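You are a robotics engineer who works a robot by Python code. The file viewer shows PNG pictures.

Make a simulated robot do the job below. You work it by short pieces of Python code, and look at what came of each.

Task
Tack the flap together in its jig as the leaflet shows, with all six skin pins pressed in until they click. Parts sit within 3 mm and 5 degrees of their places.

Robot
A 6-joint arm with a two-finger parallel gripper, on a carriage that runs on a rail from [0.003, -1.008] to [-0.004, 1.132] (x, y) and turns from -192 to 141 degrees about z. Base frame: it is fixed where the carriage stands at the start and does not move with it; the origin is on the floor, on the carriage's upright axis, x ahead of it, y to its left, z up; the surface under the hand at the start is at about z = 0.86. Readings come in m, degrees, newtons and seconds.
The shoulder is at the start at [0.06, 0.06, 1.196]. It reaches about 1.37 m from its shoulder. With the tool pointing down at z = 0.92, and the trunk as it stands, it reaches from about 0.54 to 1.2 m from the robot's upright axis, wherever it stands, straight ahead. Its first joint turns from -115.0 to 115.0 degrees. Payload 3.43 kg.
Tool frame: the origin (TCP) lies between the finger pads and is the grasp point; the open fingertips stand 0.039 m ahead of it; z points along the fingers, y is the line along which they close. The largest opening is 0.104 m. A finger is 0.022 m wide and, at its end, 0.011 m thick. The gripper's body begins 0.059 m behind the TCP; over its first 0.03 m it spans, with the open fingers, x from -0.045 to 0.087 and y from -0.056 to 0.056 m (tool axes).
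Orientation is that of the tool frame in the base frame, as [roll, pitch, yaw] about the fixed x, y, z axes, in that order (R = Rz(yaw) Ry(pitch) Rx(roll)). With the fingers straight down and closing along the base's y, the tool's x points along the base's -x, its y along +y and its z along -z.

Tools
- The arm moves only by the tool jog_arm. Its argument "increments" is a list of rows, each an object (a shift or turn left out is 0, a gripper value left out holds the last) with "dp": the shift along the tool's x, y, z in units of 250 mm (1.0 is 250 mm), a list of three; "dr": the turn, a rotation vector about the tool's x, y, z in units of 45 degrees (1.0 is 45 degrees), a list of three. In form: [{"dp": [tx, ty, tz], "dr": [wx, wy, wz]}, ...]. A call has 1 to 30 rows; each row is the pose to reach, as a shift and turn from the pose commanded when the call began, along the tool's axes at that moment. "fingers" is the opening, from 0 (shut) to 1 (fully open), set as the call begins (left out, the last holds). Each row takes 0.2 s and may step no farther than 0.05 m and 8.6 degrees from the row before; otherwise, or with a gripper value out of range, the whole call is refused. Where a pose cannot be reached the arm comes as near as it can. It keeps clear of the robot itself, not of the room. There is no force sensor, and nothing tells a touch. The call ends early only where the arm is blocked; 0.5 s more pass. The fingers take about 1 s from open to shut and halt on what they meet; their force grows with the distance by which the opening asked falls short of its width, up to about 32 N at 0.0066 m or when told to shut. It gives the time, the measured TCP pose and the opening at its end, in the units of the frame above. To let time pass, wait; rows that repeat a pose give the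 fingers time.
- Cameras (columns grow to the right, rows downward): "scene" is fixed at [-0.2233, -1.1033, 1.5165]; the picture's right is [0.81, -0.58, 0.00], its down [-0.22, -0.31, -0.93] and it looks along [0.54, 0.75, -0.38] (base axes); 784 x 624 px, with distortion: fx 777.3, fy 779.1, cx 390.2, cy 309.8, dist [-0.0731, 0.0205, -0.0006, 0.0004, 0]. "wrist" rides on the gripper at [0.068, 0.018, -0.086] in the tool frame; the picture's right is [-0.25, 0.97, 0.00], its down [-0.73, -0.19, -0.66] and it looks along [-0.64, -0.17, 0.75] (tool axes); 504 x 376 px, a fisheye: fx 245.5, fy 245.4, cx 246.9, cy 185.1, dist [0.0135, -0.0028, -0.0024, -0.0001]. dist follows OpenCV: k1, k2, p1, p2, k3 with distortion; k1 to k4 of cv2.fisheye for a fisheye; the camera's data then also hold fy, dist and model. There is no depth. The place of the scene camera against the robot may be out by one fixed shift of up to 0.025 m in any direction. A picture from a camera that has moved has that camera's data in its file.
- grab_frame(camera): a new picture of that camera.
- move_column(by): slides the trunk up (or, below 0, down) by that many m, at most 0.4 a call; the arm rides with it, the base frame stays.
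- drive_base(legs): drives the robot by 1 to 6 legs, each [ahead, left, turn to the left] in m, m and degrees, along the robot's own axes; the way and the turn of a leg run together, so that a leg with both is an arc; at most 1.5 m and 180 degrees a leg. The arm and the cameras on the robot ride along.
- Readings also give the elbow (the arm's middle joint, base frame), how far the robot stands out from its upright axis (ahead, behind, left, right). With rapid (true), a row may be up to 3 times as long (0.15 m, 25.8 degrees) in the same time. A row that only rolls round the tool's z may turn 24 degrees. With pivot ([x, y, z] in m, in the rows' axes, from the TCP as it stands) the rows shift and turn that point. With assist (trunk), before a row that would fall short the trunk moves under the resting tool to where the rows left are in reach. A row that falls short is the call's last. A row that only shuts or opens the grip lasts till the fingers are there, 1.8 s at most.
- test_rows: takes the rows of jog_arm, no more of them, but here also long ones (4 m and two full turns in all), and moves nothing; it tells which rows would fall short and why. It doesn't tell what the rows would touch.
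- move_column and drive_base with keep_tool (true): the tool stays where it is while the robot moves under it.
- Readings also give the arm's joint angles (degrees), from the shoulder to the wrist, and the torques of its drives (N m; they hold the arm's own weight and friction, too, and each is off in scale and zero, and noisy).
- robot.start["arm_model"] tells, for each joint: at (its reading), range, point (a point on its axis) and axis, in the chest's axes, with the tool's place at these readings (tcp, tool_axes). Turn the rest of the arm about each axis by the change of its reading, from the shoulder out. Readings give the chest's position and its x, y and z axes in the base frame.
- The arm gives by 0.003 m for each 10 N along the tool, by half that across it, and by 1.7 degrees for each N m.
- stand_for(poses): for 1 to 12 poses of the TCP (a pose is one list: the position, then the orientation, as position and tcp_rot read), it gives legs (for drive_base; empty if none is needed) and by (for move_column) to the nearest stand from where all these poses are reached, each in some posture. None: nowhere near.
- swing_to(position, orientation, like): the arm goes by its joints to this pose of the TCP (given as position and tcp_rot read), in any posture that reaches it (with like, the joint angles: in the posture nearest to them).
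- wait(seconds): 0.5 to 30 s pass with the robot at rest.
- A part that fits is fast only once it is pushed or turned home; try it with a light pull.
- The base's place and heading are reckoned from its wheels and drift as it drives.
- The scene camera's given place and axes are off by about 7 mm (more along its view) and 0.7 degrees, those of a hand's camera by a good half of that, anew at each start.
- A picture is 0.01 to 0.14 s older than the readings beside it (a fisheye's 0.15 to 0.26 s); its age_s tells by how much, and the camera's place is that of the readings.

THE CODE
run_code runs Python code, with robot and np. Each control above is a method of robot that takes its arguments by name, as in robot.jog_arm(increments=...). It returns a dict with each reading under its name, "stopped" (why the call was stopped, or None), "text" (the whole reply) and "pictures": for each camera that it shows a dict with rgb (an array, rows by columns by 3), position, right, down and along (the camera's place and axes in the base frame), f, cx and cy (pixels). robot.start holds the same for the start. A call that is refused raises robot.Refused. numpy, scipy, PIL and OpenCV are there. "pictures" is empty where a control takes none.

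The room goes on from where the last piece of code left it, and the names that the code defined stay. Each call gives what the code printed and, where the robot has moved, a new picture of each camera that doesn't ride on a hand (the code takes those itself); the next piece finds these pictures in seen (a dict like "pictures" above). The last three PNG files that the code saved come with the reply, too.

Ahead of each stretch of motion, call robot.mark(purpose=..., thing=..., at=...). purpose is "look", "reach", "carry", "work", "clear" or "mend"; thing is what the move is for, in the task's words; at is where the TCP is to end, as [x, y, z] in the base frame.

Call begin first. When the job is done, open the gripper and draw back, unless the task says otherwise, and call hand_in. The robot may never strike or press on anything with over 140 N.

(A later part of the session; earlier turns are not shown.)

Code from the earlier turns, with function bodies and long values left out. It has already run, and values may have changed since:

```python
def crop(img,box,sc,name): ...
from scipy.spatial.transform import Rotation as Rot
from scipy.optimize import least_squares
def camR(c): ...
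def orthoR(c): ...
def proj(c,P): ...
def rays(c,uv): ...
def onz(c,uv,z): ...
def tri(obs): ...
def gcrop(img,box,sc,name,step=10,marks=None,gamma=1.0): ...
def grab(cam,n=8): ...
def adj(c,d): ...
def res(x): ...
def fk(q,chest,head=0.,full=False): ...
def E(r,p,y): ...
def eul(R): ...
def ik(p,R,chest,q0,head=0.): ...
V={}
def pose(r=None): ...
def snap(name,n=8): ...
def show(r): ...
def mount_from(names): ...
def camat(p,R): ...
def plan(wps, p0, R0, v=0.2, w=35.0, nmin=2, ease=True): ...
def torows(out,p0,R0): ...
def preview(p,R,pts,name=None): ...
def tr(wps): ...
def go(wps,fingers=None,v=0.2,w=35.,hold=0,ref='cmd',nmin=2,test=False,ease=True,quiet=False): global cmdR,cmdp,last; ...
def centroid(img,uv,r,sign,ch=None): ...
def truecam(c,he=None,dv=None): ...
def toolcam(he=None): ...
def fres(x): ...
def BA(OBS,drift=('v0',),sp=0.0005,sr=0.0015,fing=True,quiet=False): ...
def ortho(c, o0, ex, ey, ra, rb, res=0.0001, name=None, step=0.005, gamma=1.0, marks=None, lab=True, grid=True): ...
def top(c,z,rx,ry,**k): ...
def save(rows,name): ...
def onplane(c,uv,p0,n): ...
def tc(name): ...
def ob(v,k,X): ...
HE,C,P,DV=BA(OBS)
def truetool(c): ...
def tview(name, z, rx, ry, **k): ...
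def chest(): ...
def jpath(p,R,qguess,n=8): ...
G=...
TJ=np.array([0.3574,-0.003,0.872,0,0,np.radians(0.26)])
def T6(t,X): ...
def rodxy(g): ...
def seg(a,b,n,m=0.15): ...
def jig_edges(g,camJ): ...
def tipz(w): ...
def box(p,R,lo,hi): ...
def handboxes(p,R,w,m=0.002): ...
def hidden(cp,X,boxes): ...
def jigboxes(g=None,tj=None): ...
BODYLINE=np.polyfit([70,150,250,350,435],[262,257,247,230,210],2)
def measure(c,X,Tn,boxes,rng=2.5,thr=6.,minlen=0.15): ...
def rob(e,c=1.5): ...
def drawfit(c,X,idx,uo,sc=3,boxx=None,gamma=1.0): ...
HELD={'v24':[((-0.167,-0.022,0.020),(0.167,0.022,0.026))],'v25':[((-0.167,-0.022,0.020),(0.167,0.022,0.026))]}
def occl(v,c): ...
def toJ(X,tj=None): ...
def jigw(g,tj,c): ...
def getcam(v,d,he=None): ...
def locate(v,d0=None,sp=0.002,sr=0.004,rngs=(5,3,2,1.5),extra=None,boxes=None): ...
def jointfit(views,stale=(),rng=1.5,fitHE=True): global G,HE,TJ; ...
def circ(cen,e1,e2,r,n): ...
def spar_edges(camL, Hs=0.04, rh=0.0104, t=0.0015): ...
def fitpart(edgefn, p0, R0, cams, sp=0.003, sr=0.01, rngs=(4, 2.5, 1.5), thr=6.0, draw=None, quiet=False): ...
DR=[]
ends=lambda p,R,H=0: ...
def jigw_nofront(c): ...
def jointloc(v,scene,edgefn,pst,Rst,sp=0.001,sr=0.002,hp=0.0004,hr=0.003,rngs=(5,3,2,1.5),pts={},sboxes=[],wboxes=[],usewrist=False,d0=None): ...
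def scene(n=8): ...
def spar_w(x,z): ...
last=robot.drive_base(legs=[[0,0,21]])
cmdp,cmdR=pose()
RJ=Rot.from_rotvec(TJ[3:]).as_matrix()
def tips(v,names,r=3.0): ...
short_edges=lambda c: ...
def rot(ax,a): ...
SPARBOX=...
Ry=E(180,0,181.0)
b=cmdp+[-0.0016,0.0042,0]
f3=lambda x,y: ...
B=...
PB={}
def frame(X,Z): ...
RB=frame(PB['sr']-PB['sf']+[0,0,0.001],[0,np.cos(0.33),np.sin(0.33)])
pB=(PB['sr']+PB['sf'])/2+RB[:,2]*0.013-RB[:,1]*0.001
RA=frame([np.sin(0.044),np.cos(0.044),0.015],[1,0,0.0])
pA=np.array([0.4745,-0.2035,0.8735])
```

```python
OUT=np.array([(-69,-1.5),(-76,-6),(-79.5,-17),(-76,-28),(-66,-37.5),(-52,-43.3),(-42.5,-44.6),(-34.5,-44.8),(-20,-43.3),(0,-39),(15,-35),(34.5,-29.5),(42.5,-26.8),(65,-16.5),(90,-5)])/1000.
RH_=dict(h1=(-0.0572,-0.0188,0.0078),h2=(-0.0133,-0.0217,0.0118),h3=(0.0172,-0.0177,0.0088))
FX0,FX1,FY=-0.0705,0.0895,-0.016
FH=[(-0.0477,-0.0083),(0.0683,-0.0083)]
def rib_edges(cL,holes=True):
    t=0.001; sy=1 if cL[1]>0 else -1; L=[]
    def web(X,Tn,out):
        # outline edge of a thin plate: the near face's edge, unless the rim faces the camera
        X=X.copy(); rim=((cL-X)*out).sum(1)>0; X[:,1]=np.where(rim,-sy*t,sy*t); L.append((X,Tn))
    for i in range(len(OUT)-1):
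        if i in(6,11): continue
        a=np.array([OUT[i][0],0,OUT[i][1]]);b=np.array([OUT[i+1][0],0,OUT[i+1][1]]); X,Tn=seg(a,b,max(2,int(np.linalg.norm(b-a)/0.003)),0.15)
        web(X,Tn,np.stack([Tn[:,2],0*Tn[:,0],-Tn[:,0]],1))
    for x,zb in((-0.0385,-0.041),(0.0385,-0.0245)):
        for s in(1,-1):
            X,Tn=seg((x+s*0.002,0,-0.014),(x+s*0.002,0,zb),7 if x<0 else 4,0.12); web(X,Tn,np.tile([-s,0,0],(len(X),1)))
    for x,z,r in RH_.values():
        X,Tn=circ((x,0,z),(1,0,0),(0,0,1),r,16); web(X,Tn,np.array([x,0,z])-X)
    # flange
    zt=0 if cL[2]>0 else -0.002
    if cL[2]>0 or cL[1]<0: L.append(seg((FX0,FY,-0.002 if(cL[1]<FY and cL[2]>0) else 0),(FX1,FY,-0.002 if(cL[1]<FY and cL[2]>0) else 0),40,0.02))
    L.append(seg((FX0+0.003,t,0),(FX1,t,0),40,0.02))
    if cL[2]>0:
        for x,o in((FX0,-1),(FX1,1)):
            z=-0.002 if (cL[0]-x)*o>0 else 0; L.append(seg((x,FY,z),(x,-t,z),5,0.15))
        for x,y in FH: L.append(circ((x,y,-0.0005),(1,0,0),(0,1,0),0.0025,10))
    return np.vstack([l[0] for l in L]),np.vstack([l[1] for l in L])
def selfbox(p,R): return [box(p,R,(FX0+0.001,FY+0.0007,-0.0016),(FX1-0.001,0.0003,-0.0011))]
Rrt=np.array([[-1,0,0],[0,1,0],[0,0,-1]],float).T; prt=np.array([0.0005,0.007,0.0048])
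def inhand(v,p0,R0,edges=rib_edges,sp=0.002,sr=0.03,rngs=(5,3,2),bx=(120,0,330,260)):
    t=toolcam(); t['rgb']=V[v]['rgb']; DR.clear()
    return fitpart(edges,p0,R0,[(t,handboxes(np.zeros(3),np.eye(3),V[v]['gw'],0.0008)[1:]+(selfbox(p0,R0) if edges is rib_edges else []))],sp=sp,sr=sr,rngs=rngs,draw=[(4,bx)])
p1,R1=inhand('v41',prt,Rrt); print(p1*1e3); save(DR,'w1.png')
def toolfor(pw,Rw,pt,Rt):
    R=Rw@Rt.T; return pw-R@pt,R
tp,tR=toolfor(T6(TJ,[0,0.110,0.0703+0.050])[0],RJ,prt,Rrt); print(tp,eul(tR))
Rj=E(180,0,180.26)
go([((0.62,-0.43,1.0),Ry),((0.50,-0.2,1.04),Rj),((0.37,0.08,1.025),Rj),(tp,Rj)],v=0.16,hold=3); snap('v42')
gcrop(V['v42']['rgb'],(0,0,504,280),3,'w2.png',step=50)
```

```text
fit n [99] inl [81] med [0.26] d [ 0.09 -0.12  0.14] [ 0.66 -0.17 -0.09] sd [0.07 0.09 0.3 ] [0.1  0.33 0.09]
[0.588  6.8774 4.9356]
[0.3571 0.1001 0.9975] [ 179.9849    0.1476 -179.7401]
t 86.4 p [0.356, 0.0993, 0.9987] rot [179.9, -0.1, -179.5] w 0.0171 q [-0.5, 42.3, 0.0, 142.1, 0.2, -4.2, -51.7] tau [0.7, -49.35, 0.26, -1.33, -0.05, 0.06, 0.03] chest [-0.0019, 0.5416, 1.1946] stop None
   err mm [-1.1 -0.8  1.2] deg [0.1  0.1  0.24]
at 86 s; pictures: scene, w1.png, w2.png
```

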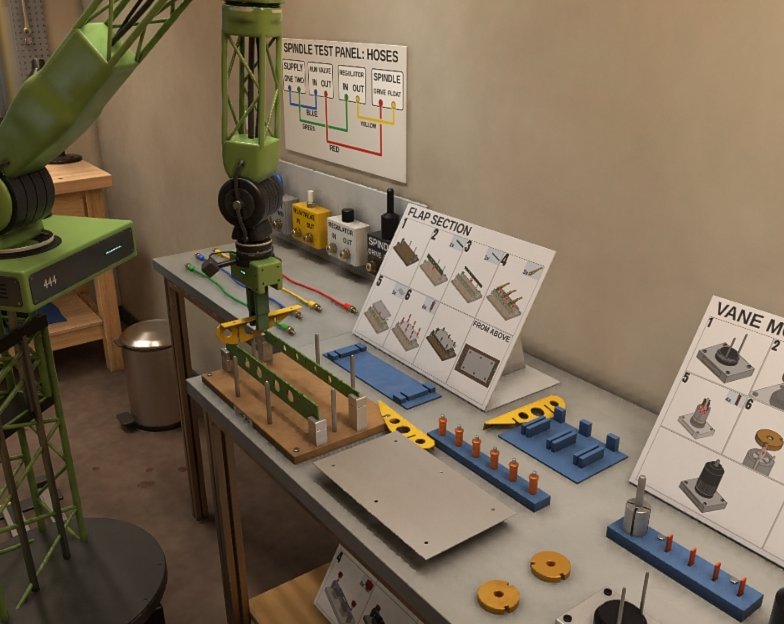

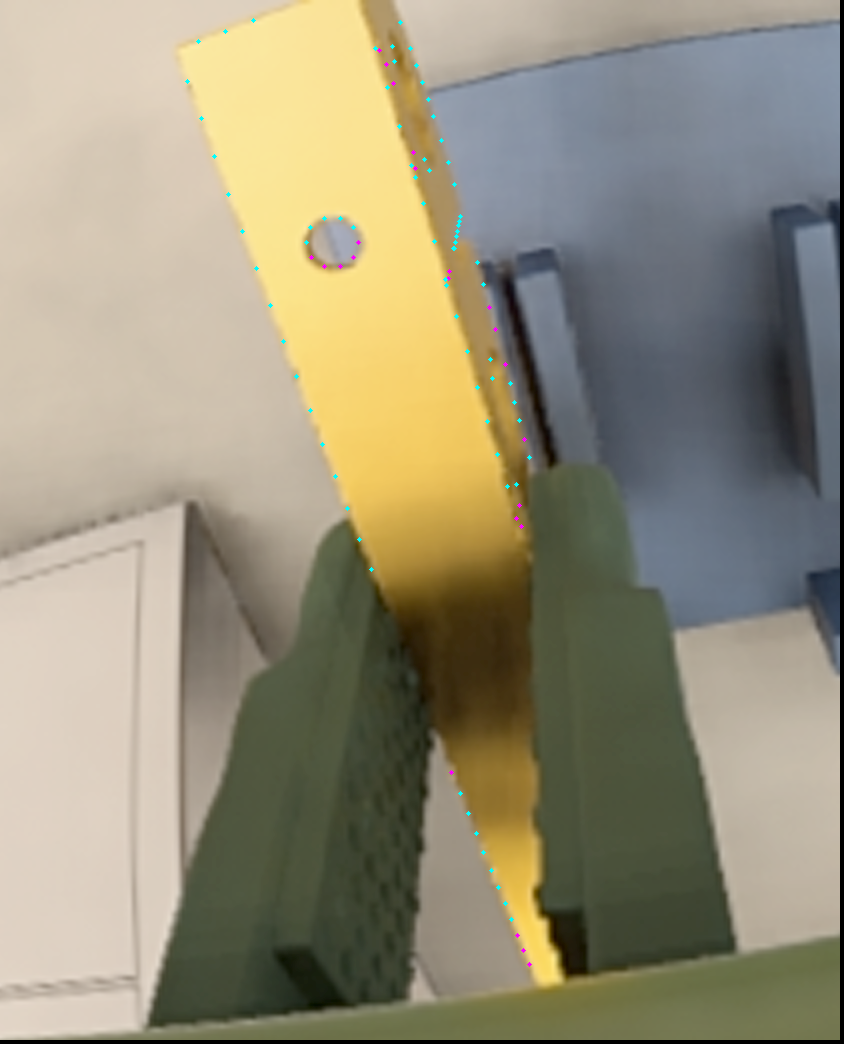

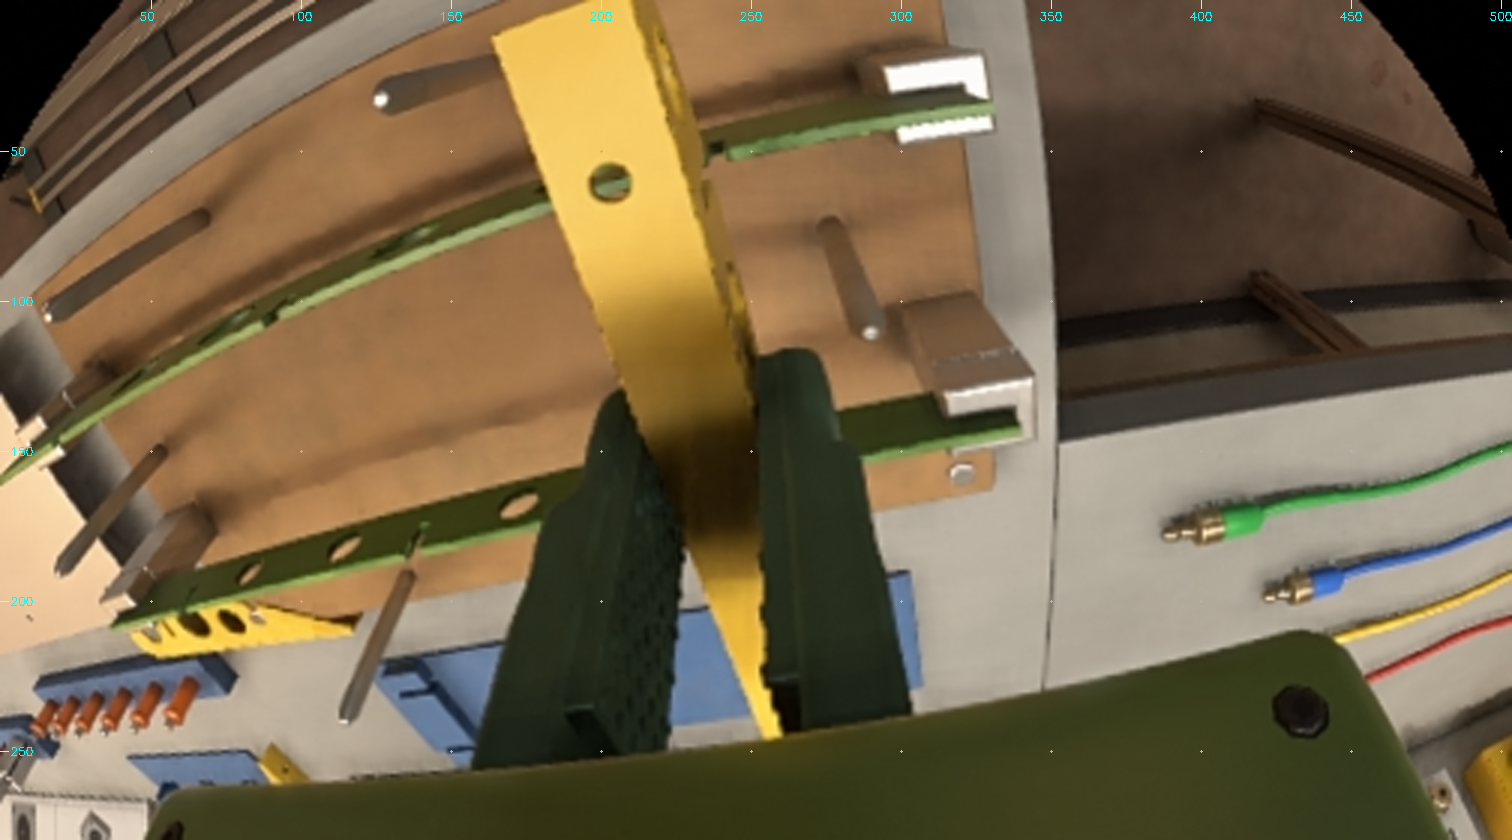

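```python
def ribheld(p,R): 
    c=np.array([[x,y,z] for x in(-0.081,0.092) for y in(-0.017,0.002) for z in(-0.046,0.001)])@R.T+p
    return [(c.min(0),c.max(0))]
def topJ(c,z,rx,ry,**k): return ortho(c,T6(TJ,[0,0,z])[0],RJ[:,0],RJ[:,1],rx,ry,**k)
def loc(v,names=('rodFLt','rodFRt','rodBLt','rodBRt','rodLt','rodRt'),boxes=[],d0=None,sp=0.0015,sr=0.003,rngs=(5,3,2,1.5),draw=False):
    x=np.zeros(6) if d0 is None else d0.copy(); C.pop(v,None); T={}
    for rng in rngs:
        c=getcam(v,x); B=occl(v,c)+SPARBOX+boxes; X,Tn=jigw_nofront(c); idx,uo,n=measure(c,X,Tn,B,rng)
        if rng<3:
            C[v]=c; vis=[k for k in names if not hidden(c['position'],T6(TJ,[*rodxy(G)[k],G['h']+0.0005]),B)[0]]
            T={k:u for k,u in tips(v,vis).items() if np.linalg.norm(u-proj(c,T6(TJ,[*rodxy(G)[k],G['h']]))[0])<2 and u[1]<np.polyval(BODYLINE,u[0])-3}
        sg=max(0.35,rng/5)
        def f(x):
            c=getcam(v,x)
            return np.concatenate([rob(((proj(c,X[idx])-uo)*n).sum(1)/sg),x[:3]/sp,x[3:]/sr]+[rob((proj(c,T6(TJ,[*rodxy(G)[k],G['h']]))[0]-u)/0.3) for k,u in T.items()])
        o=least_squares(f,x,x_scale=1e-3); x=o.x
    c=getcam(v,x); C[v]=c; DV[v]=x; e=abs(((proj(c,X[idx])-uo)*n).sum(1)); sd=np.sqrt(np.diag(np.linalg.inv(o.jac.T@o.jac)))
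    print(v,'n',len(e),'inl',(e<0.7).sum(),'tips',len(T),'d',np.round(x[:3]*1e3,2),np.round(np.degrees(x[3:]),2),'sd',np.round(sd[:3]*1e3,2),np.round(np.degrees(sd[3:]),2))
    if draw: return drawfit(c,X,idx,uo,2,(0,0,504,280))
HELD['v42']=ribheld(prt,Rrt); loc('v42')
prt,Rrt=inhand('v42',p1,R1,sr=np.array([0.02,0.003,0.003]))
def ribJ(v):
    p,R=truetool(C[v]); pw,Rw=p+R@prt,R@Rrt
    print('rib J: slot ends',np.round(toJ(np.array([[-0.0385,0,-0.014],[0.0385,0,-0.014]])@Rw.T+pw)*1e3,2).tolist(),'front mouth',np.round(toJ(Rw@[-0.0385,0,-0.045]+pw)*1e3,2),'rot',np.round(np.degrees(Rot.from_matrix(RJ.T@Rw).as_rotvec()),2)); return pw,Rw
ribJ('v42')
save([topJ(C['v42'],0.0683,(x-0.012,x+0.012),(-0.015,0.175),res=0.00018,step=0.005) for x in(-0.0385,0.0385)]+[topJ(C['v42'],0.0683,(-0.0505,-0.0265),(0.095,0.125),res=0.00005,step=0.002)],'w1.png')
```

```text
v42 n 195 inl 176 tips 4 d [-1.53  0.71  2.32] [-0.24 -0.24  0.03] sd [0.19 0.15 0.16] [0.04 0.06 0.02]
fit n [105] inl [85] med [0.24] d [-0.01  0.1  -0.39] [ 0.16  0.01 -0.03] sd [0.07 0.08 0.27] [0.1  0.15 0.06]
rib J: slot ends [[-39.78, 109.13, 108.92], [37.22, 109.65, 109.09]] front mouth [-39.71 108.62  77.92] rot [-0.95 -0.13  0.38]
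at 86 s; pictures: w1.png
```

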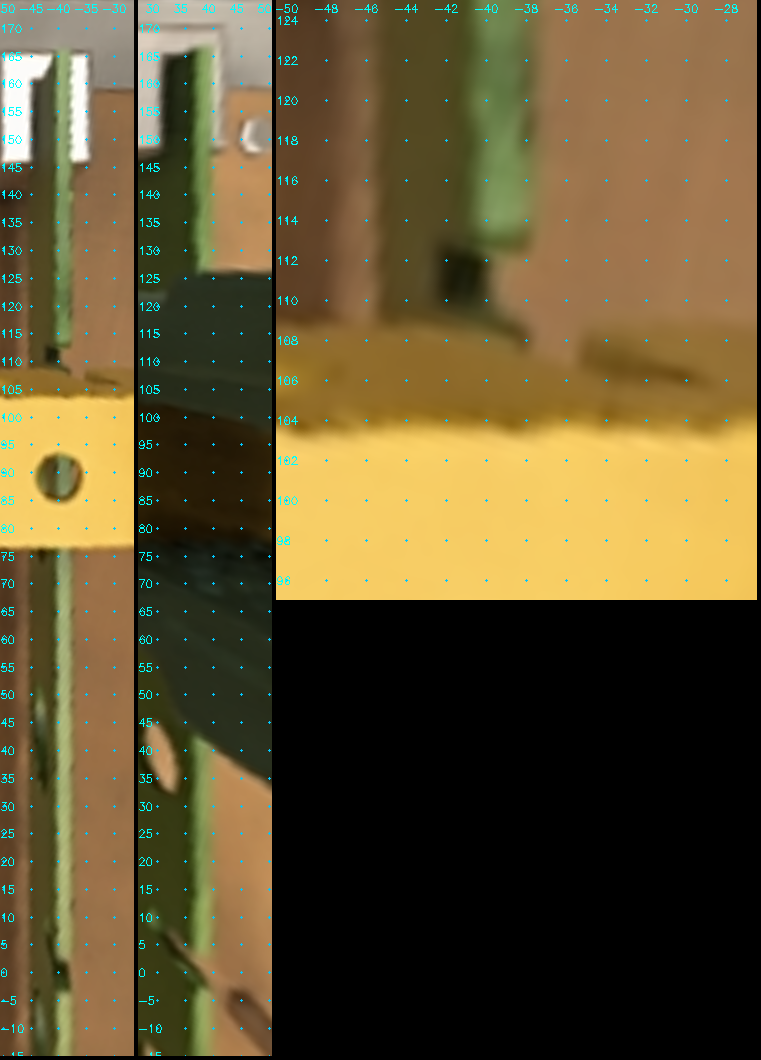

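```python
def corr(dp,dr,pivot):
    # shift dp (jig axes, mm) and turn dr (deg) about a world point
    Q=Rot.from_rotvec(RJ@np.radians(dr)).as_matrix()
    return pivot+Q@(cmdp-pivot)+RJ@np.array(dp)/1000.,Q@cmdR
pw,Rw=ribJ('v42'); piv=pw+Rw@[0,0,-0.014]
b,Rb=corr([0.2,0.6,0],[0.7,0,-0.3],piv)
go([(b+[0,0,-0.007],Rb),(b+[0,0,-0.035],Rb)],v=0.03,hold=2); snap('v43'); HELD['v43']=HELD['v42']
loc('v43',d0=DV['v42']); prt,Rrt=inhand('v43',prt,Rrt,sp=0.001,sr=np.array([0.02,0.005,0.003])); ribJ('v43')
gcrop(V['v43']['rgb'],(120,0,330,150),6,'w1.png',step=10)
```

```text
rib J: slot ends [[-39.78, 109.13, 108.92], [37.22, 109.65, 109.09]] front mouth [-39.71 108.62  77.92] rot [-0.95 -0.13  0.38]
t 88.1 p [0.3568, 0.1009, 0.9624] rot [179.1, -0.2, 179.9] w 0.0171 q [-0.4, 46.3, 0.0, 141.9, -2.7, -7.4, -48.3] tau [0.67, -51.17, 0.56, 0.44, 0.06, 0.07, -0.04] chest [-0.0019, 0.5417, 1.1946] stop None
   err mm [-0.5  0.4 -0. ] deg [ 0.2   0.2  -0.06]
v43 n 145 inl 128 tips 2 d [-1.31  1.51  1.34] [-0.16 -0.16  0.06] sd [0.16 0.14 0.14] [0.04 0.06 0.02]
fit n [104] inl [84] med [0.25] d [ 0.05  0.01 -0.07] [0.11 0.05 0.02] sd [0.07 0.08 0.27] [0.1  0.21 0.07]
rib J: slot ends [[-39.7, 110.04, 72.46], [37.3, 109.81, 72.43]] front mouth [-39.72 109.84  41.46] rot [-0.36  0.02 -0.17]
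at 88 s; pictures: scene, w1.png
```

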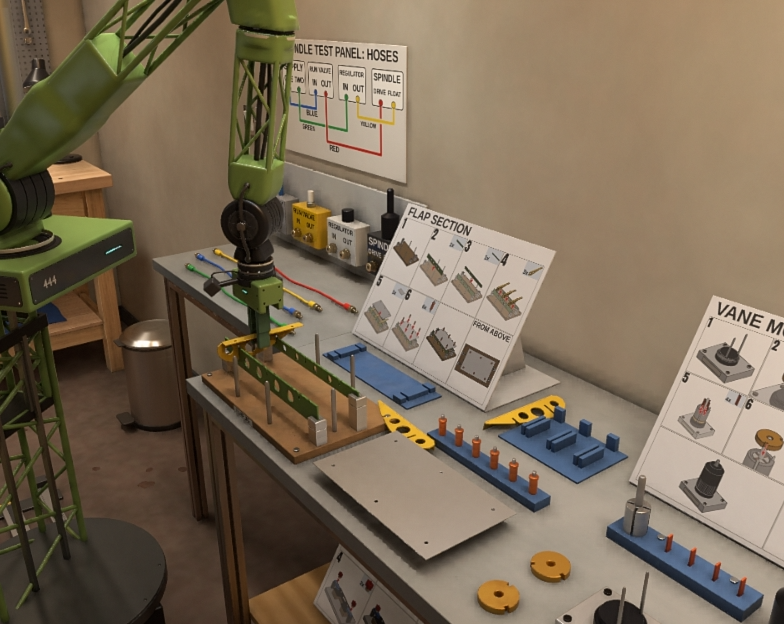

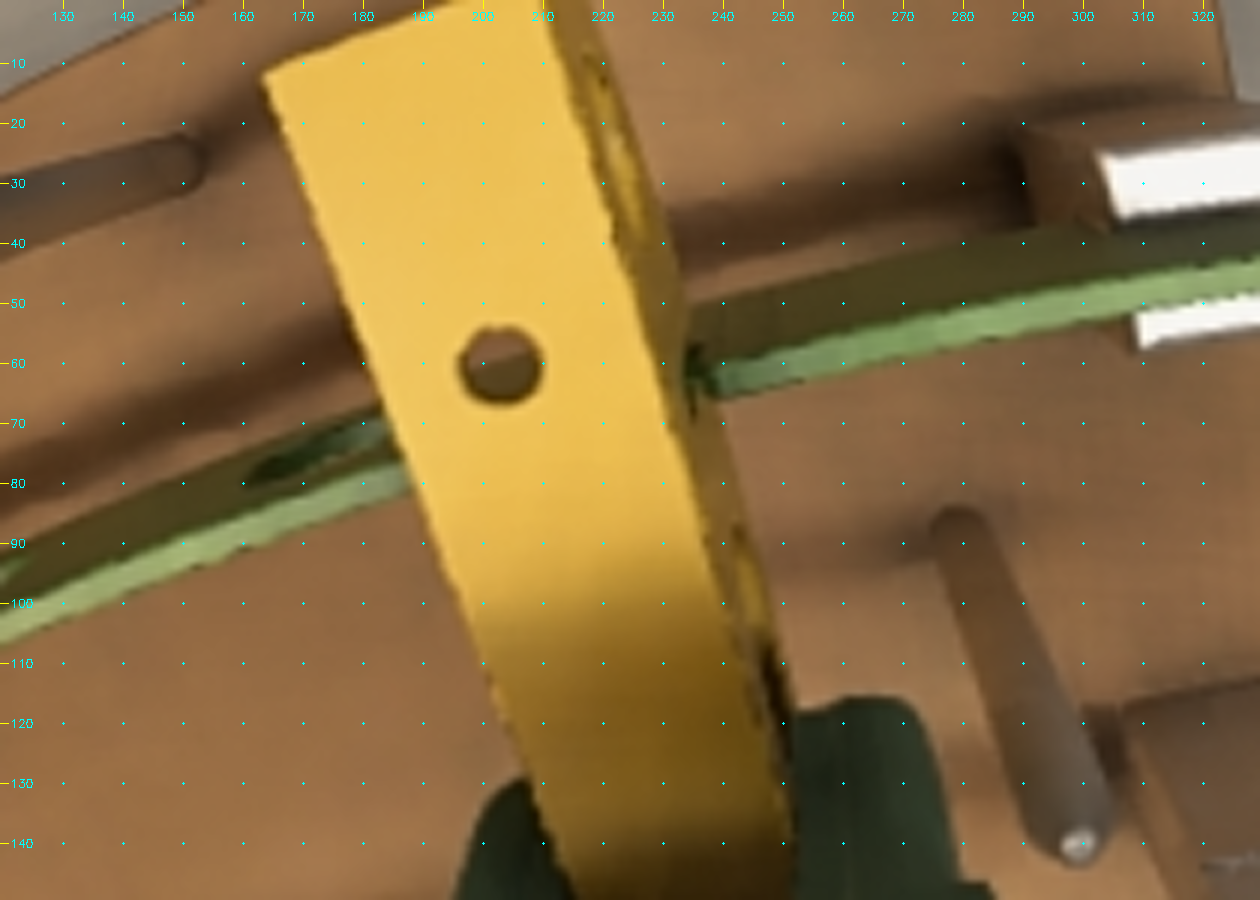

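```python
robot.mark(purpose='work',thing='rib',at=[0.357,0.101,0.945])
go([(cmdp+[0.0005,0.0001,-0.018],cmdR)],v=0.025,hold=2); snap('v44'); HELD['v44']=HELD['v42']
loc('v44',d0=DV['v43']); prt,Rrt=inhand('v44',prt,Rrt,sp=0.001,sr=np.array([0.02,0.005,0.003])); ribJ('v44')
S1=scene(); save([gcrop(V['v44']['rgb'],(120,0,330,150),4,None,step=10),gcrop(S1['rgb'],(210,310,320,385),7,None)],'w1.png')
```

```text
t 89.4 p [0.3577, 0.1008, 0.9472] rot [179.0, -0.2, 179.9] w 0.0171 q [-0.5, 48.0, 0.0, 141.6, -2.7, -8.8, -48.3] tau [0.67, -47.33, 0.76, 0.93, -0.14, 0.08, 0.14] chest [-0.0021, 0.5419, 1.1948] stop None
   err mm [-0.1  0.2  2.8] deg [ 0.3   0.2  -0.06]
v44 n 121 inl 106 tips 2 d [-0.9   1.01  0.97] [-0.26 -0.02 -0.02] sd [0.18 0.12 0.13] [0.03 0.08 0.02]
fit n [101] inl [79] med [0.33] d [-0.06 -0.03  0.17] [ 0.36 -0.07  0.06] sd [0.07 0.08 0.28] [0.11 0.21 0.07]
rib J: slot ends [[-38.44, 110.43, 57.68], [38.56, 110.21, 57.52]] front mouth [-38.51 110.08  26.69] rot [-0.65  0.12 -0.17]
at 89 s; pictures: scene, w1.png
```

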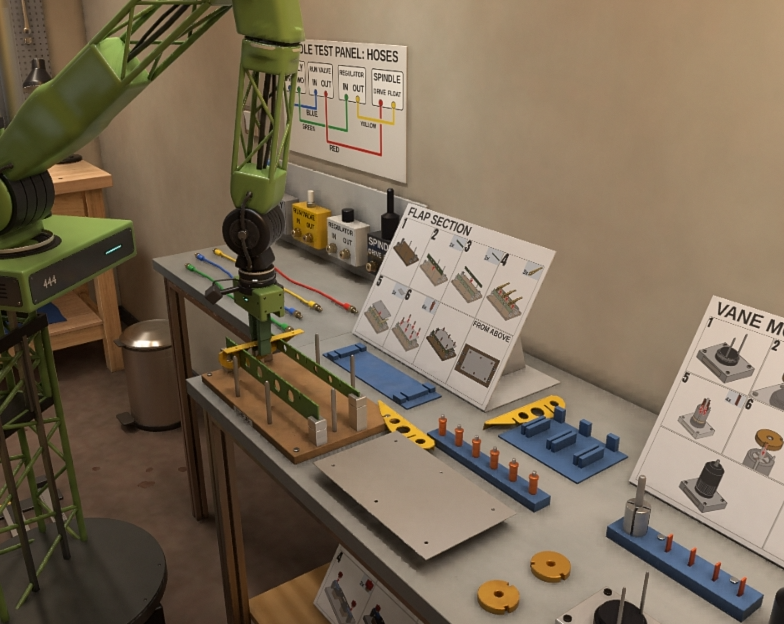

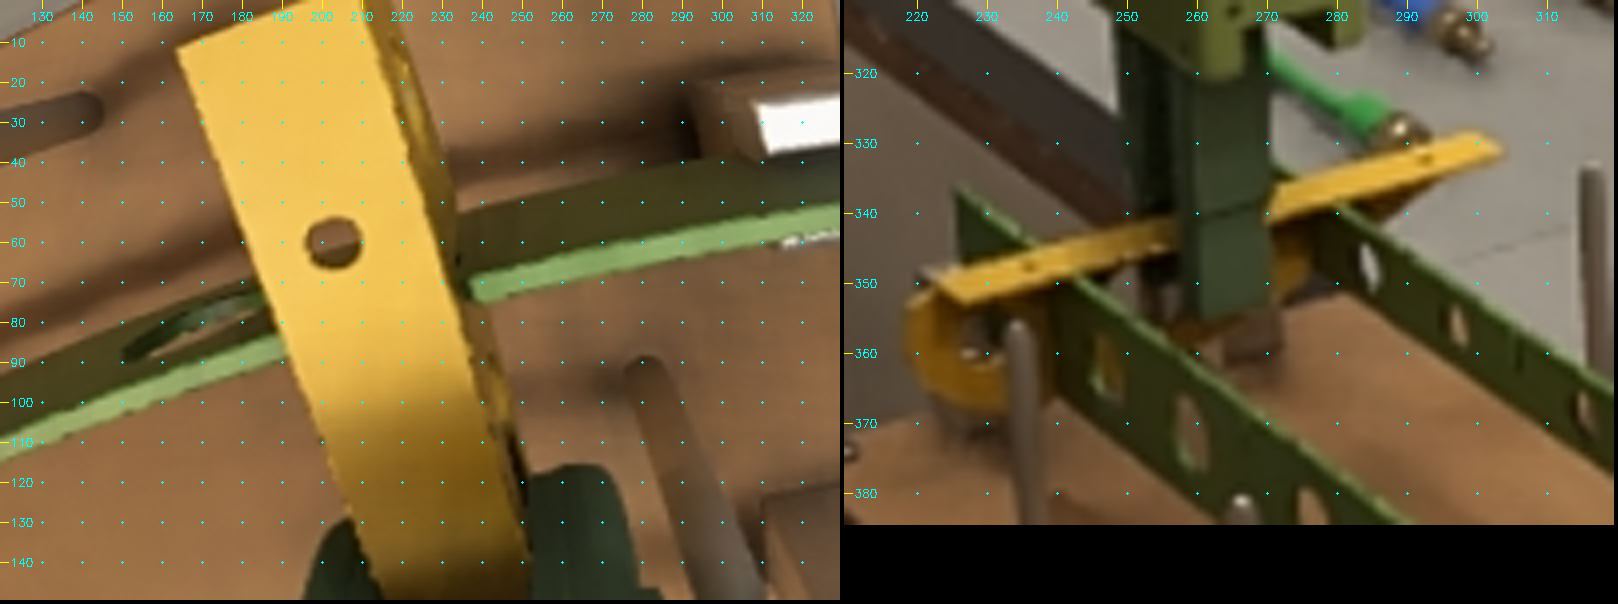

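```python
SKINBOX=[box((0.354,-0.36,0.882),np.eye(3),(-0.081,-0.138,-0.002),(0.081,0.138,0.002))]
DR.clear()
cams=[(C[v],handboxes(*truetool(C[v]),V[v]['gw'])+SKINBOX+jigboxes()) for v in('v8','v9','v28')]
pA,RA=fitpart(rib_edges,pA,RA,cams,sp=0.004,sr=0.08,rngs=(5,3,2,1.5)); print(pA,RA.T)
robot.mark(purpose='clear',thing='rib',at=[0.358,0.10,1.0])
b=cmdp+[0,0,0.002]
go([(b,cmdR)],fingers=0.235,quiet=True)
go([(b+[0,0,0.045],cmdR)],v=0.1,quiet=True)
robot.mark(purpose='reach',thing='rib lying by the jig',at=[0.452,-0.212,0.896])
Ry=E(180,0,267.5)
go([((0.385,0.03,1.02),E(180,0,200)),((0.445,-0.19,1.0),E(180,0,262)),((0.4525,-0.2125,0.945),Ry)],v=0.2,w=40,hold=2,fingers=0.54); snap('v45')
gcrop(V['v45']['rgb'],(0,0,504,280),3,'w1.png',step=50)
```

```text
fit n [133, 203, 117] inl [116, 146, 88] med [0.3, 0.37, 0.48] d [-1.89  0.25  2.46] [0.2  1.69 0.09] sd [0.04 0.08 0.12] [0.1  0.26 0.04]
[ 0.4726 -0.2033  0.876 ] [[ 0.0429  0.9989  0.0171]
 [ 0.0295 -0.0184  0.9994]
 [ 0.9986 -0.0424 -0.0302]]
Traceback (most recent call last):
  File "code64", line 12, in <module>
    go([((0.385,0.03,1.02),E(180,0,200)),((0.445,-0.19,1.0),E(180,0,262)),((0.4525,-0.2125,0.945),Ry)],v=0.2,w=40,hold=2,fingers=0.54); snap('v45')
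    ~~^^^^^^^^^^^^^^^^^^^^^^^^^^^^^^^^^^^^^^^^^^^^^^^^^^^^^^^^^^^^^^^^^^^^^^^^^^^^^^^^^^^^^^^^^^^^^^^^^^^^^^^^^^^^^^^^^^^^^^^^^^^^^^^^
  File "code13", line 9, in go
    if not t.startswith('every row'): raise RuntimeError('not moved: '+t)
                                      ^^^^^^^^^^^^^^^^^^^^^^^^^^^^^^^^^^^
RuntimeError: not moved: would fall short: row 3 (row 3: the arm can't take that pose from this posture; short by 0.02 m and 5.0 degrees; another posture of the arm reaches the last pose; with assist the robot looks for a place from which the rows are in reach)
at 91 s; pictures: scene
```

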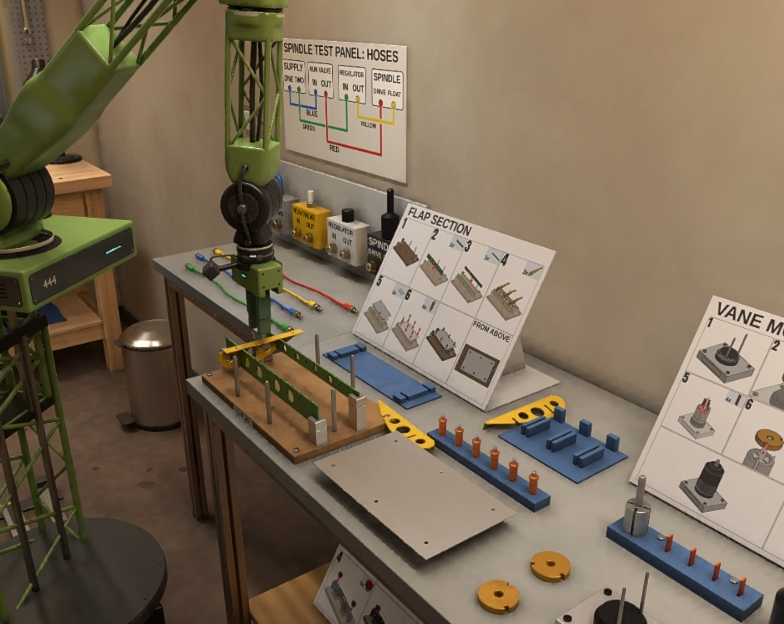

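```python
print(last['joint angles'])
W=[((0.359,0.095,1.0),E(180,0,181)),((0.385,0.03,1.02),E(180,0,200)),((0.445,-0.19,1.0),E(180,0,262)),((0.4525,-0.2125,0.945),Ry)]
go(W,v=0.2,w=40,test=True);
W3=jpath((0.445,-0.19,1.0),E(180,0,262),[8,50,0,100,0,25,-140],6)+[((0.4525,-0.2125,0.945),Ry)]
print([np.round(p,3).tolist() for p,R in W3]); go(W3,v=0.2,w=40,test=True);
```

```text
[-0.4, 43.0, 0.0, 141.8, -5.5, -4.1, -45.6]
17 every row is in reach
[[0.378, 0.051, 0.984], [0.396, 0.002, 0.981], [0.412, -0.047, 0.981], [0.425, -0.095, 0.984], [0.436, -0.143, 0.99], [0.445, -0.19, 1.0], [0.452, -0.212, 0.945]]
15 every row is in reach
at 91 s; pictures: scene
```

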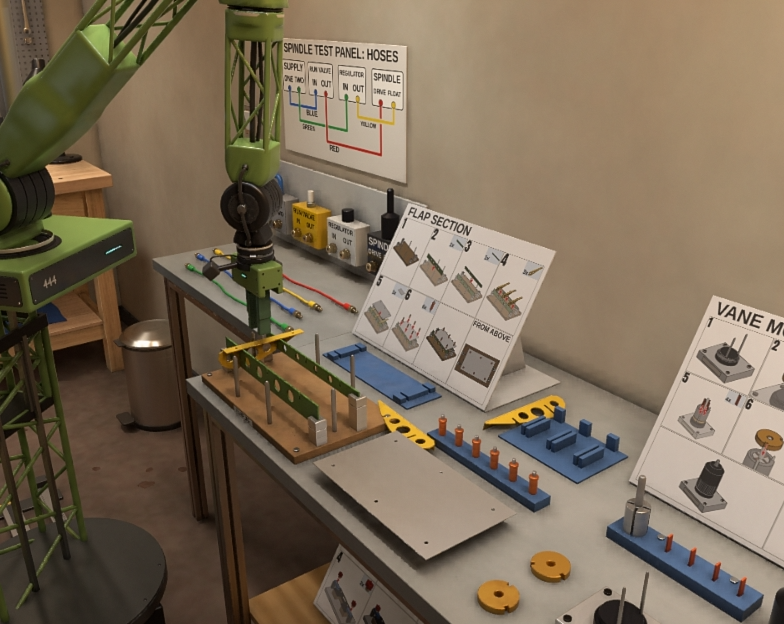

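```python
go(W,v=0.2,w=40,hold=2,fingers=0.54); snap('v45')
gcrop(V['v45']['rgb'],(0,0,504,280),3,'w1.png',step=50)
c=tc('v45')
save([top(c,z,(0.41,0.50),(-0.285,-0.11),res=0.00018,step=0.005) for z in(0.876,0.8825)],'w2.png')
```

```text
t 95.3 p [0.4526, -0.213, 0.9437] rot [179.7, 0.3, -92.3] w 0.0563 q [8.1, 54.6, 0.0, 100.8, 0.0, 24.9, -147.2] tau [0.17, -65.56, 0.46, -8.44, 0.04, -0.1, 0.0] chest [-0.0018, 0.5416, 1.1946] stop None
   err mm [ 0.1 -0.5 -1.3] deg [0.31 0.29 0.2 ]
at 95 s; pictures: scene, w1.png, w2.png
```

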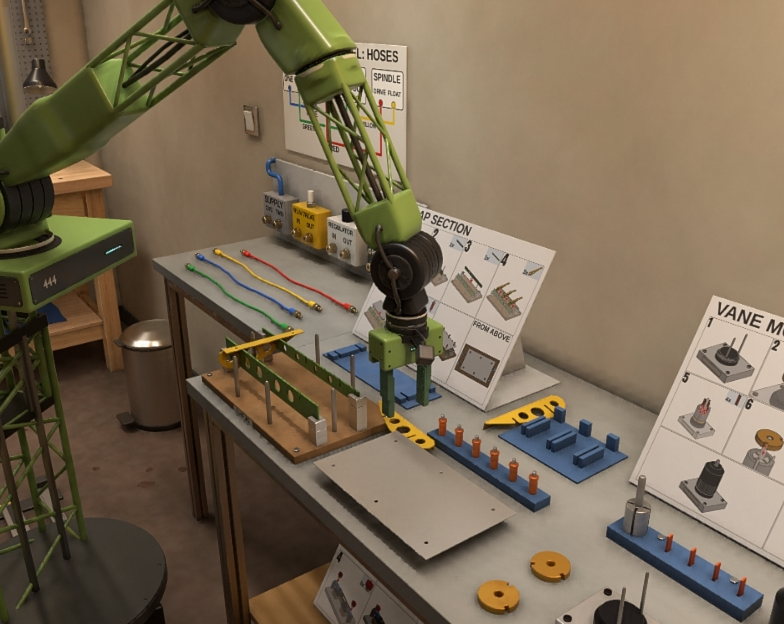

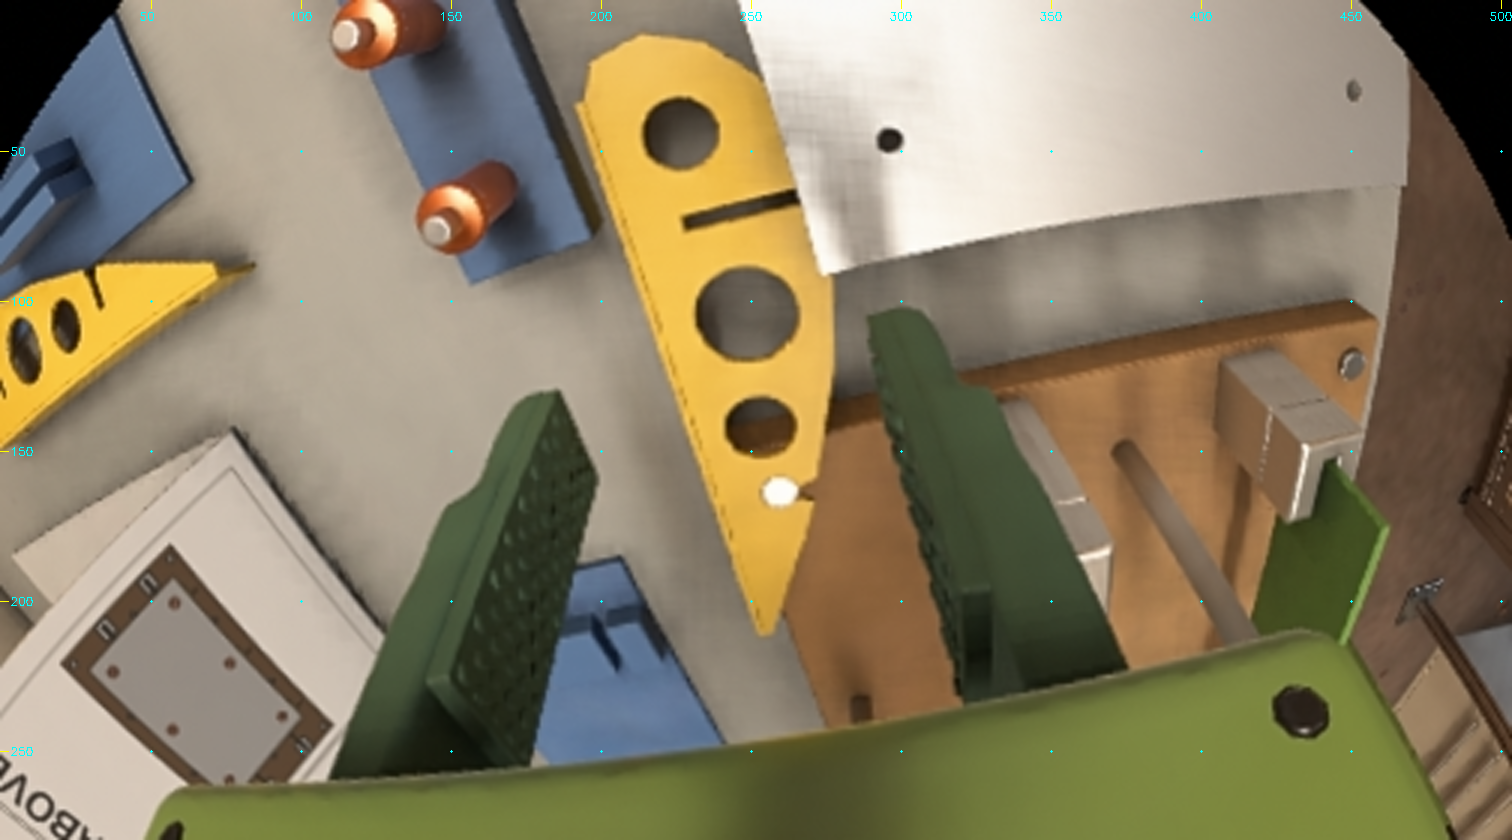

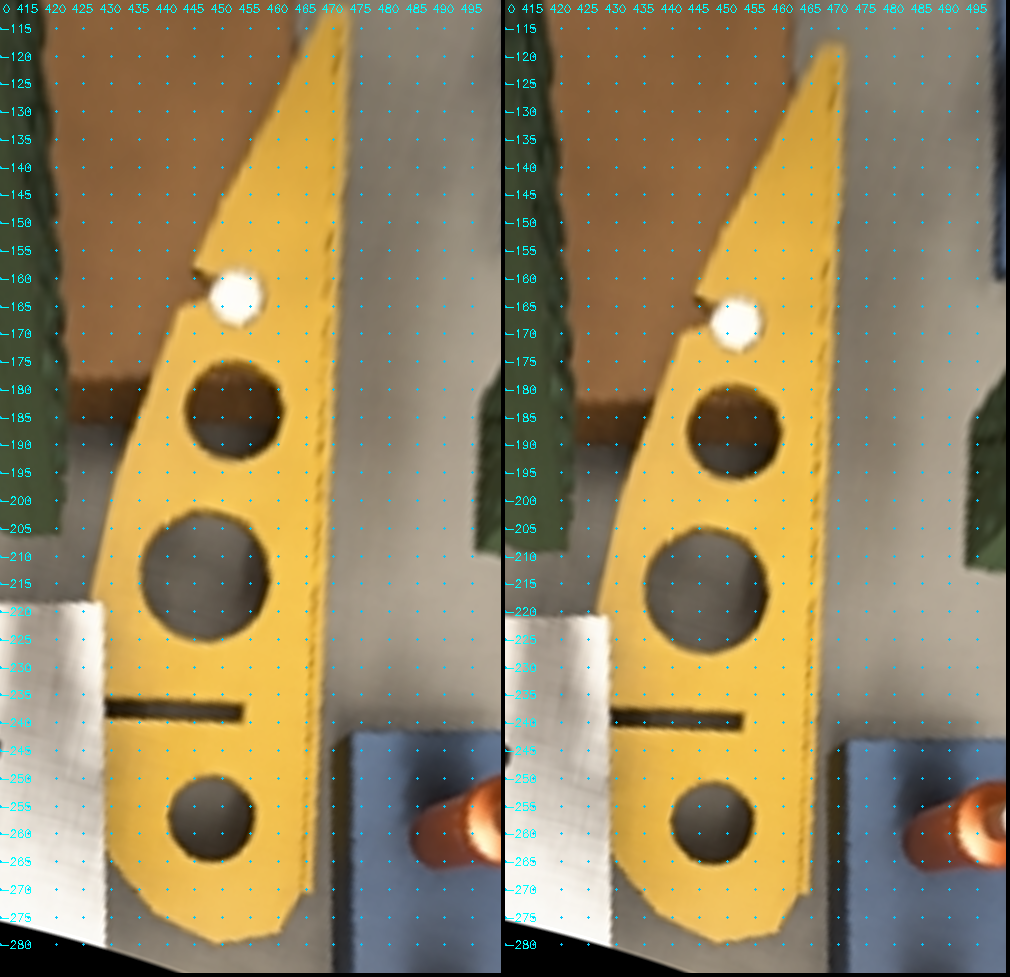

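```python
loc('v45',d0=np.array([0.004,-0.004,0,0,0,0]),sp=0.005,sr=0.005,rngs=(6,4,2.5,1.5))
c=C['v45']; DR.clear()
cams=[(c,handboxes(*truetool(c),0.056)+[box((0.354,-0.36,0.882),np.eye(3),(-0.081,-0.138,-0.002),(0.081,0.138,0.002))])]
pA2,RA2=fitpart(rib_edges,pA,RA,cams,sp=np.array([0.004,0.004,0.002]),sr=0.02,rngs=(5,3,2,1.5),draw=[(4,(170,0,300,230))]); print(pA2,RA2.T)
print('true tool',truetool(c)[0],eul(truetool(c)[1]))
print('skin corner',onz(c,f3(825,274),0.8825),'skin holes',onz(c,[f3(889,139),f3(1353,90)],0.8825),'rack',onz(c,[f3(588,239),f3(470,284)],0.872),onz(c,f3(601,229),0.860))
save(DR,'w1.png')
```

```text
v45 n 60 inl 53 tips 0 d [ 1.07 -3.28  0.04] [ 0.38 -0.57 -0.13] sd [0.53 0.54 0.54] [0.2  0.16 0.11]
fit n [140] inl [121] med [0.24] d [-0.44  0.25 -0.91] [-0.89  1.77 -0.23] sd [0.05 0.09 0.23] [0.19 0.69 0.05]
[ 0.4722 -0.203   0.875 ] [[ 0.0472  0.9989  0.0002]
 [ 0.0604 -0.003   0.9982]
 [ 0.9971 -0.0471 -0.0604]]
true tool [ 0.4541 -0.2165  0.9442] [-179.6567    0.7046  -92.4138]
skin corner [[ 0.4303 -0.2231  0.8825]] skin holes [[ 0.4109 -0.2485  0.8825]
 [ 0.2947 -0.249   0.8825]] rack [[ 0.4782 -0.243   0.872 ]
 [ 0.5091 -0.2429  0.872 ]] [[ 0.4778 -0.2415  0.86  ]]
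at 95 s; pictures: w1.png
```

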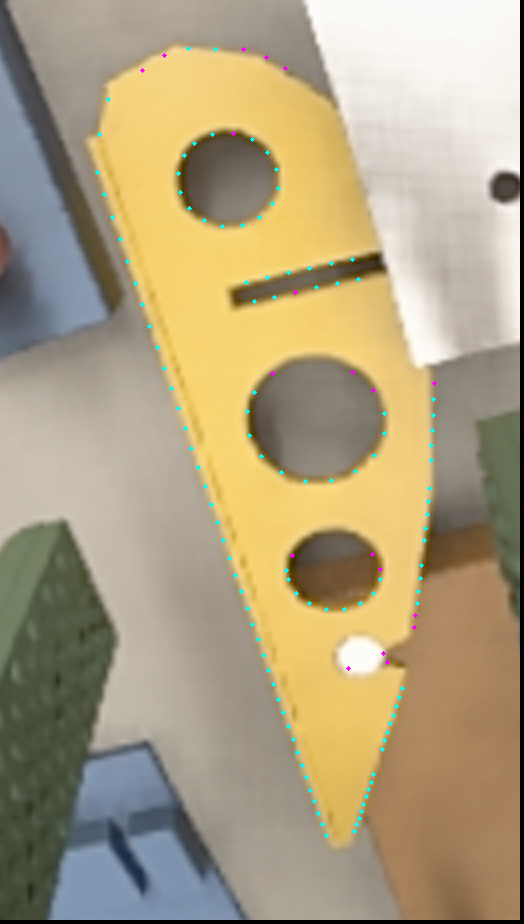

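```python
tp,tR=truetool(C['v45'])
tgt=pA2+RA2@[-0.006,0,-0.0212]; tgt[2]=0.896; print(tgt)
Rg=E(180,0,-92.7); Q=Rg@tR.T
b=cmdp+tgt-tp; Rb=Q@cmdR
go([(b+[0,0,0.03],Rb),(b+[0,0,0.018],Rb)],v=0.05,hold=2); snap('v46')
loc('v46',d0=DV['v45'],sp=0.004,sr=0.005,rngs=(4,2.5,1.5)); tp,tR=truetool(C['v46']); print(tp,eul(tR))
save([tview('v46',tp[2]-z,(-0.06,0.06),(-0.045,0.045),res=0.00013) for z in(0.876,0.8825)],'w1.png')
```

```text
[ 0.4507 -0.208   0.896 ]
t 96.6 p [0.4488, -0.204, 0.9159] rot [179.7, -0.5, -92.7] w 0.0563 q [7.8, 56.3, 0.0, 102.3, -1.7, 21.1, -145.0] tau [0.4, -65.15, 0.33, -7.56, -0.01, -0.1, 0.01] chest [-0.002, 0.5418, 1.1947] stop None
   err mm [-0.4 -0.   1.1] deg [ 0.2  -0.05  0.08]
v46 n 50 inl 46 tips 0 d [ 1.99 -2.13 -3.48] [ 0.4  -0.22  0.45] sd [0.56 0.53 0.54] [0.19 0.19 0.15]
[ 0.4506 -0.2064  0.9118] [179.7798  -0.2296 -92.2514]
at 97 s; pictures: scene, w1.png
```

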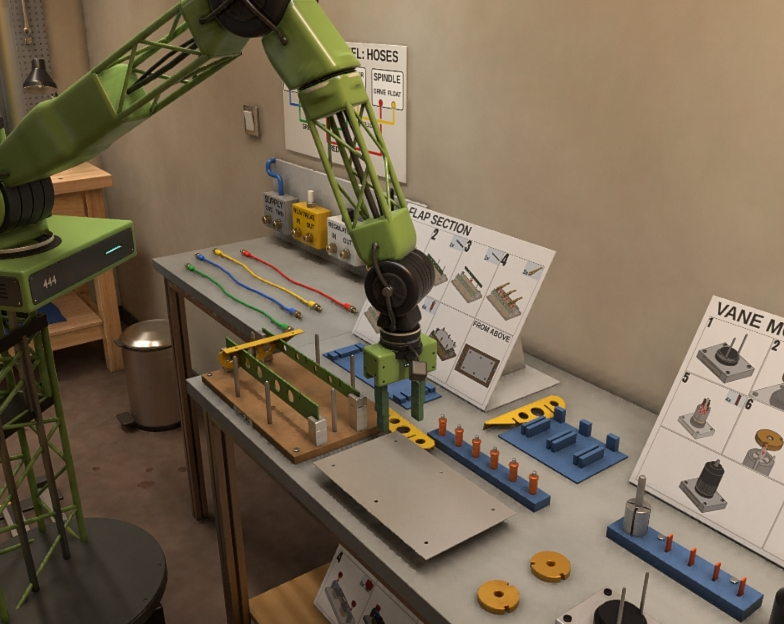

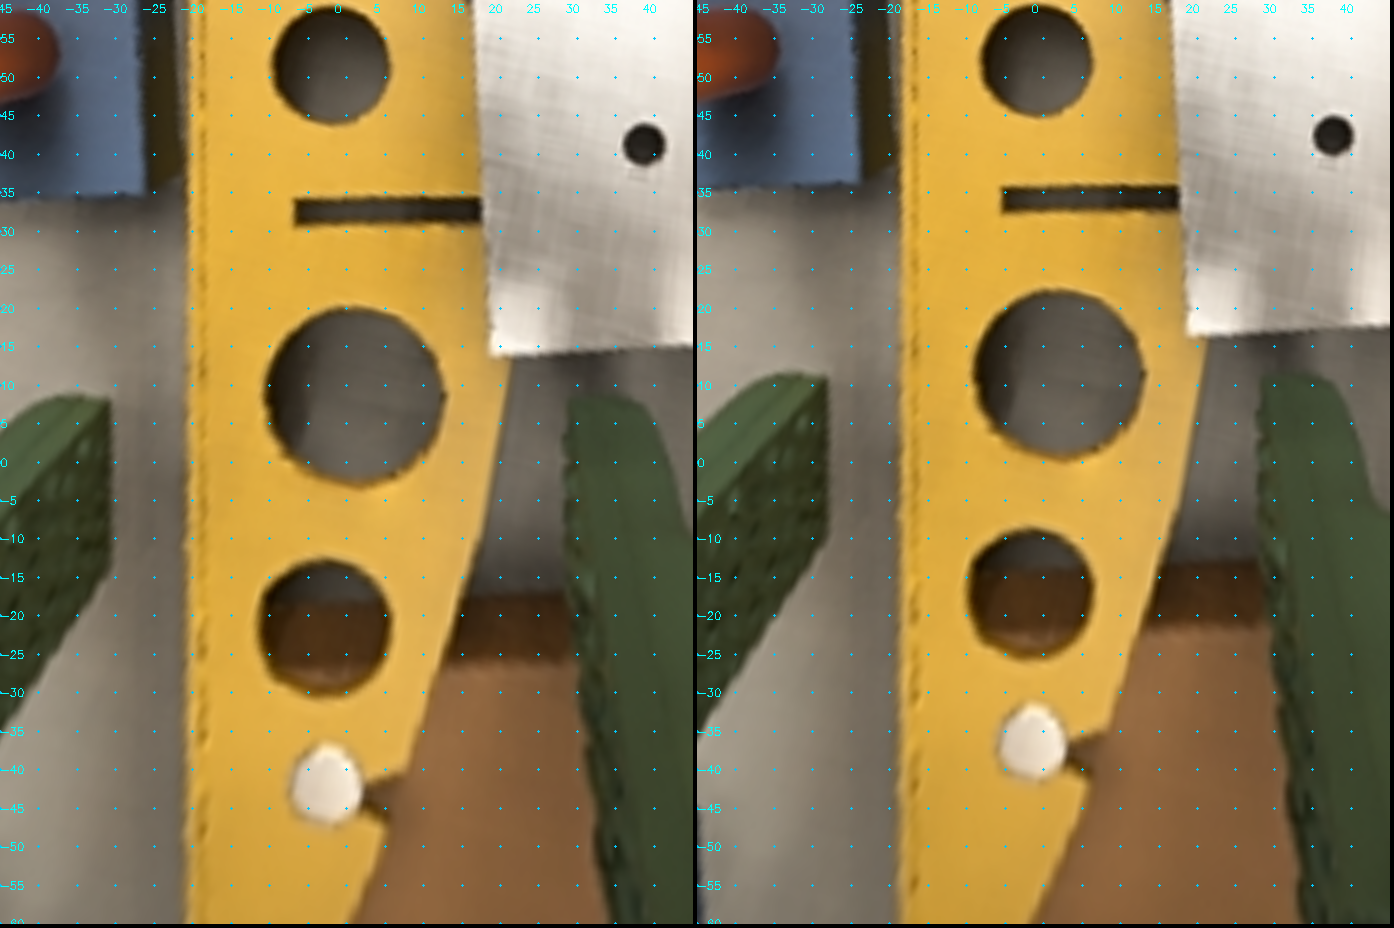

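```python
go([(cmdp+[0,-0.001,-0.0185],cmdR)],v=0.04)
go([(cmdp,cmdR)],fingers=0.0,hold=1); snap('v47')
robot.mark(purpose='carry',thing='rib',at=[0.352,-0.04,0.96])
b=cmdp.copy()
go([(b+[0.002,0.001,0.002],cmdR),(b+[0.0068,0.004,0.003],cmdR)],v=0.015,hold=2); snap('v48')
save([tview(v,0.0197,(-0.06,0.066),(-0.045,0.045),res=0.00013) for v in('v47','v48')],'w1.png')
```

```text
t 97.7 p [0.45, -0.2046, 0.8958] rot [179.7, -0.5, -92.7] w 0.0563 q [7.9, 57.7, 0.0, 101.9, -1.8, 20.0, -144.9] tau [0.49, -65.75, 0.43, -7.49, -0.13, -0.11, 0.01] chest [-0.0019, 0.5418, 1.1946] stop None
   err mm [ 0.8  0.4 -0.5] deg [ 0.2  -0.05  0.08]
t 98.8 p [0.45, -0.2045, 0.8962] rot [179.6, -0.6, -92.7] w 0.0422 q [7.8, 57.7, 0.0, 101.9, -1.9, 20.1, -144.8] tau [0.45, -66.15, 0.4, -7.83, 0.08, -0.08, -0.07] chest [-0.0019, 0.5417, 1.1946] stop None
   err mm [ 0.8  0.5 -0.1] deg [0.11 0.05 0.08]
t 99.9 p [0.4547, -0.2002, 0.8979] rot [179.6, -0.6, -92.7] w 0.0422 q [7.3, 57.5, 0.0, 102.0, -1.9, 20.2, -144.3] tau [0.21, -65.87, 0.24, -8.1, 0.02, -0.07, 0.0] chest [-0.0019, 0.5416, 1.1946] stop None
   err mm [-1.3  0.8 -1.4] deg [0.11 0.05 0.08]
at 100 s; pictures: scene, w1.png
```

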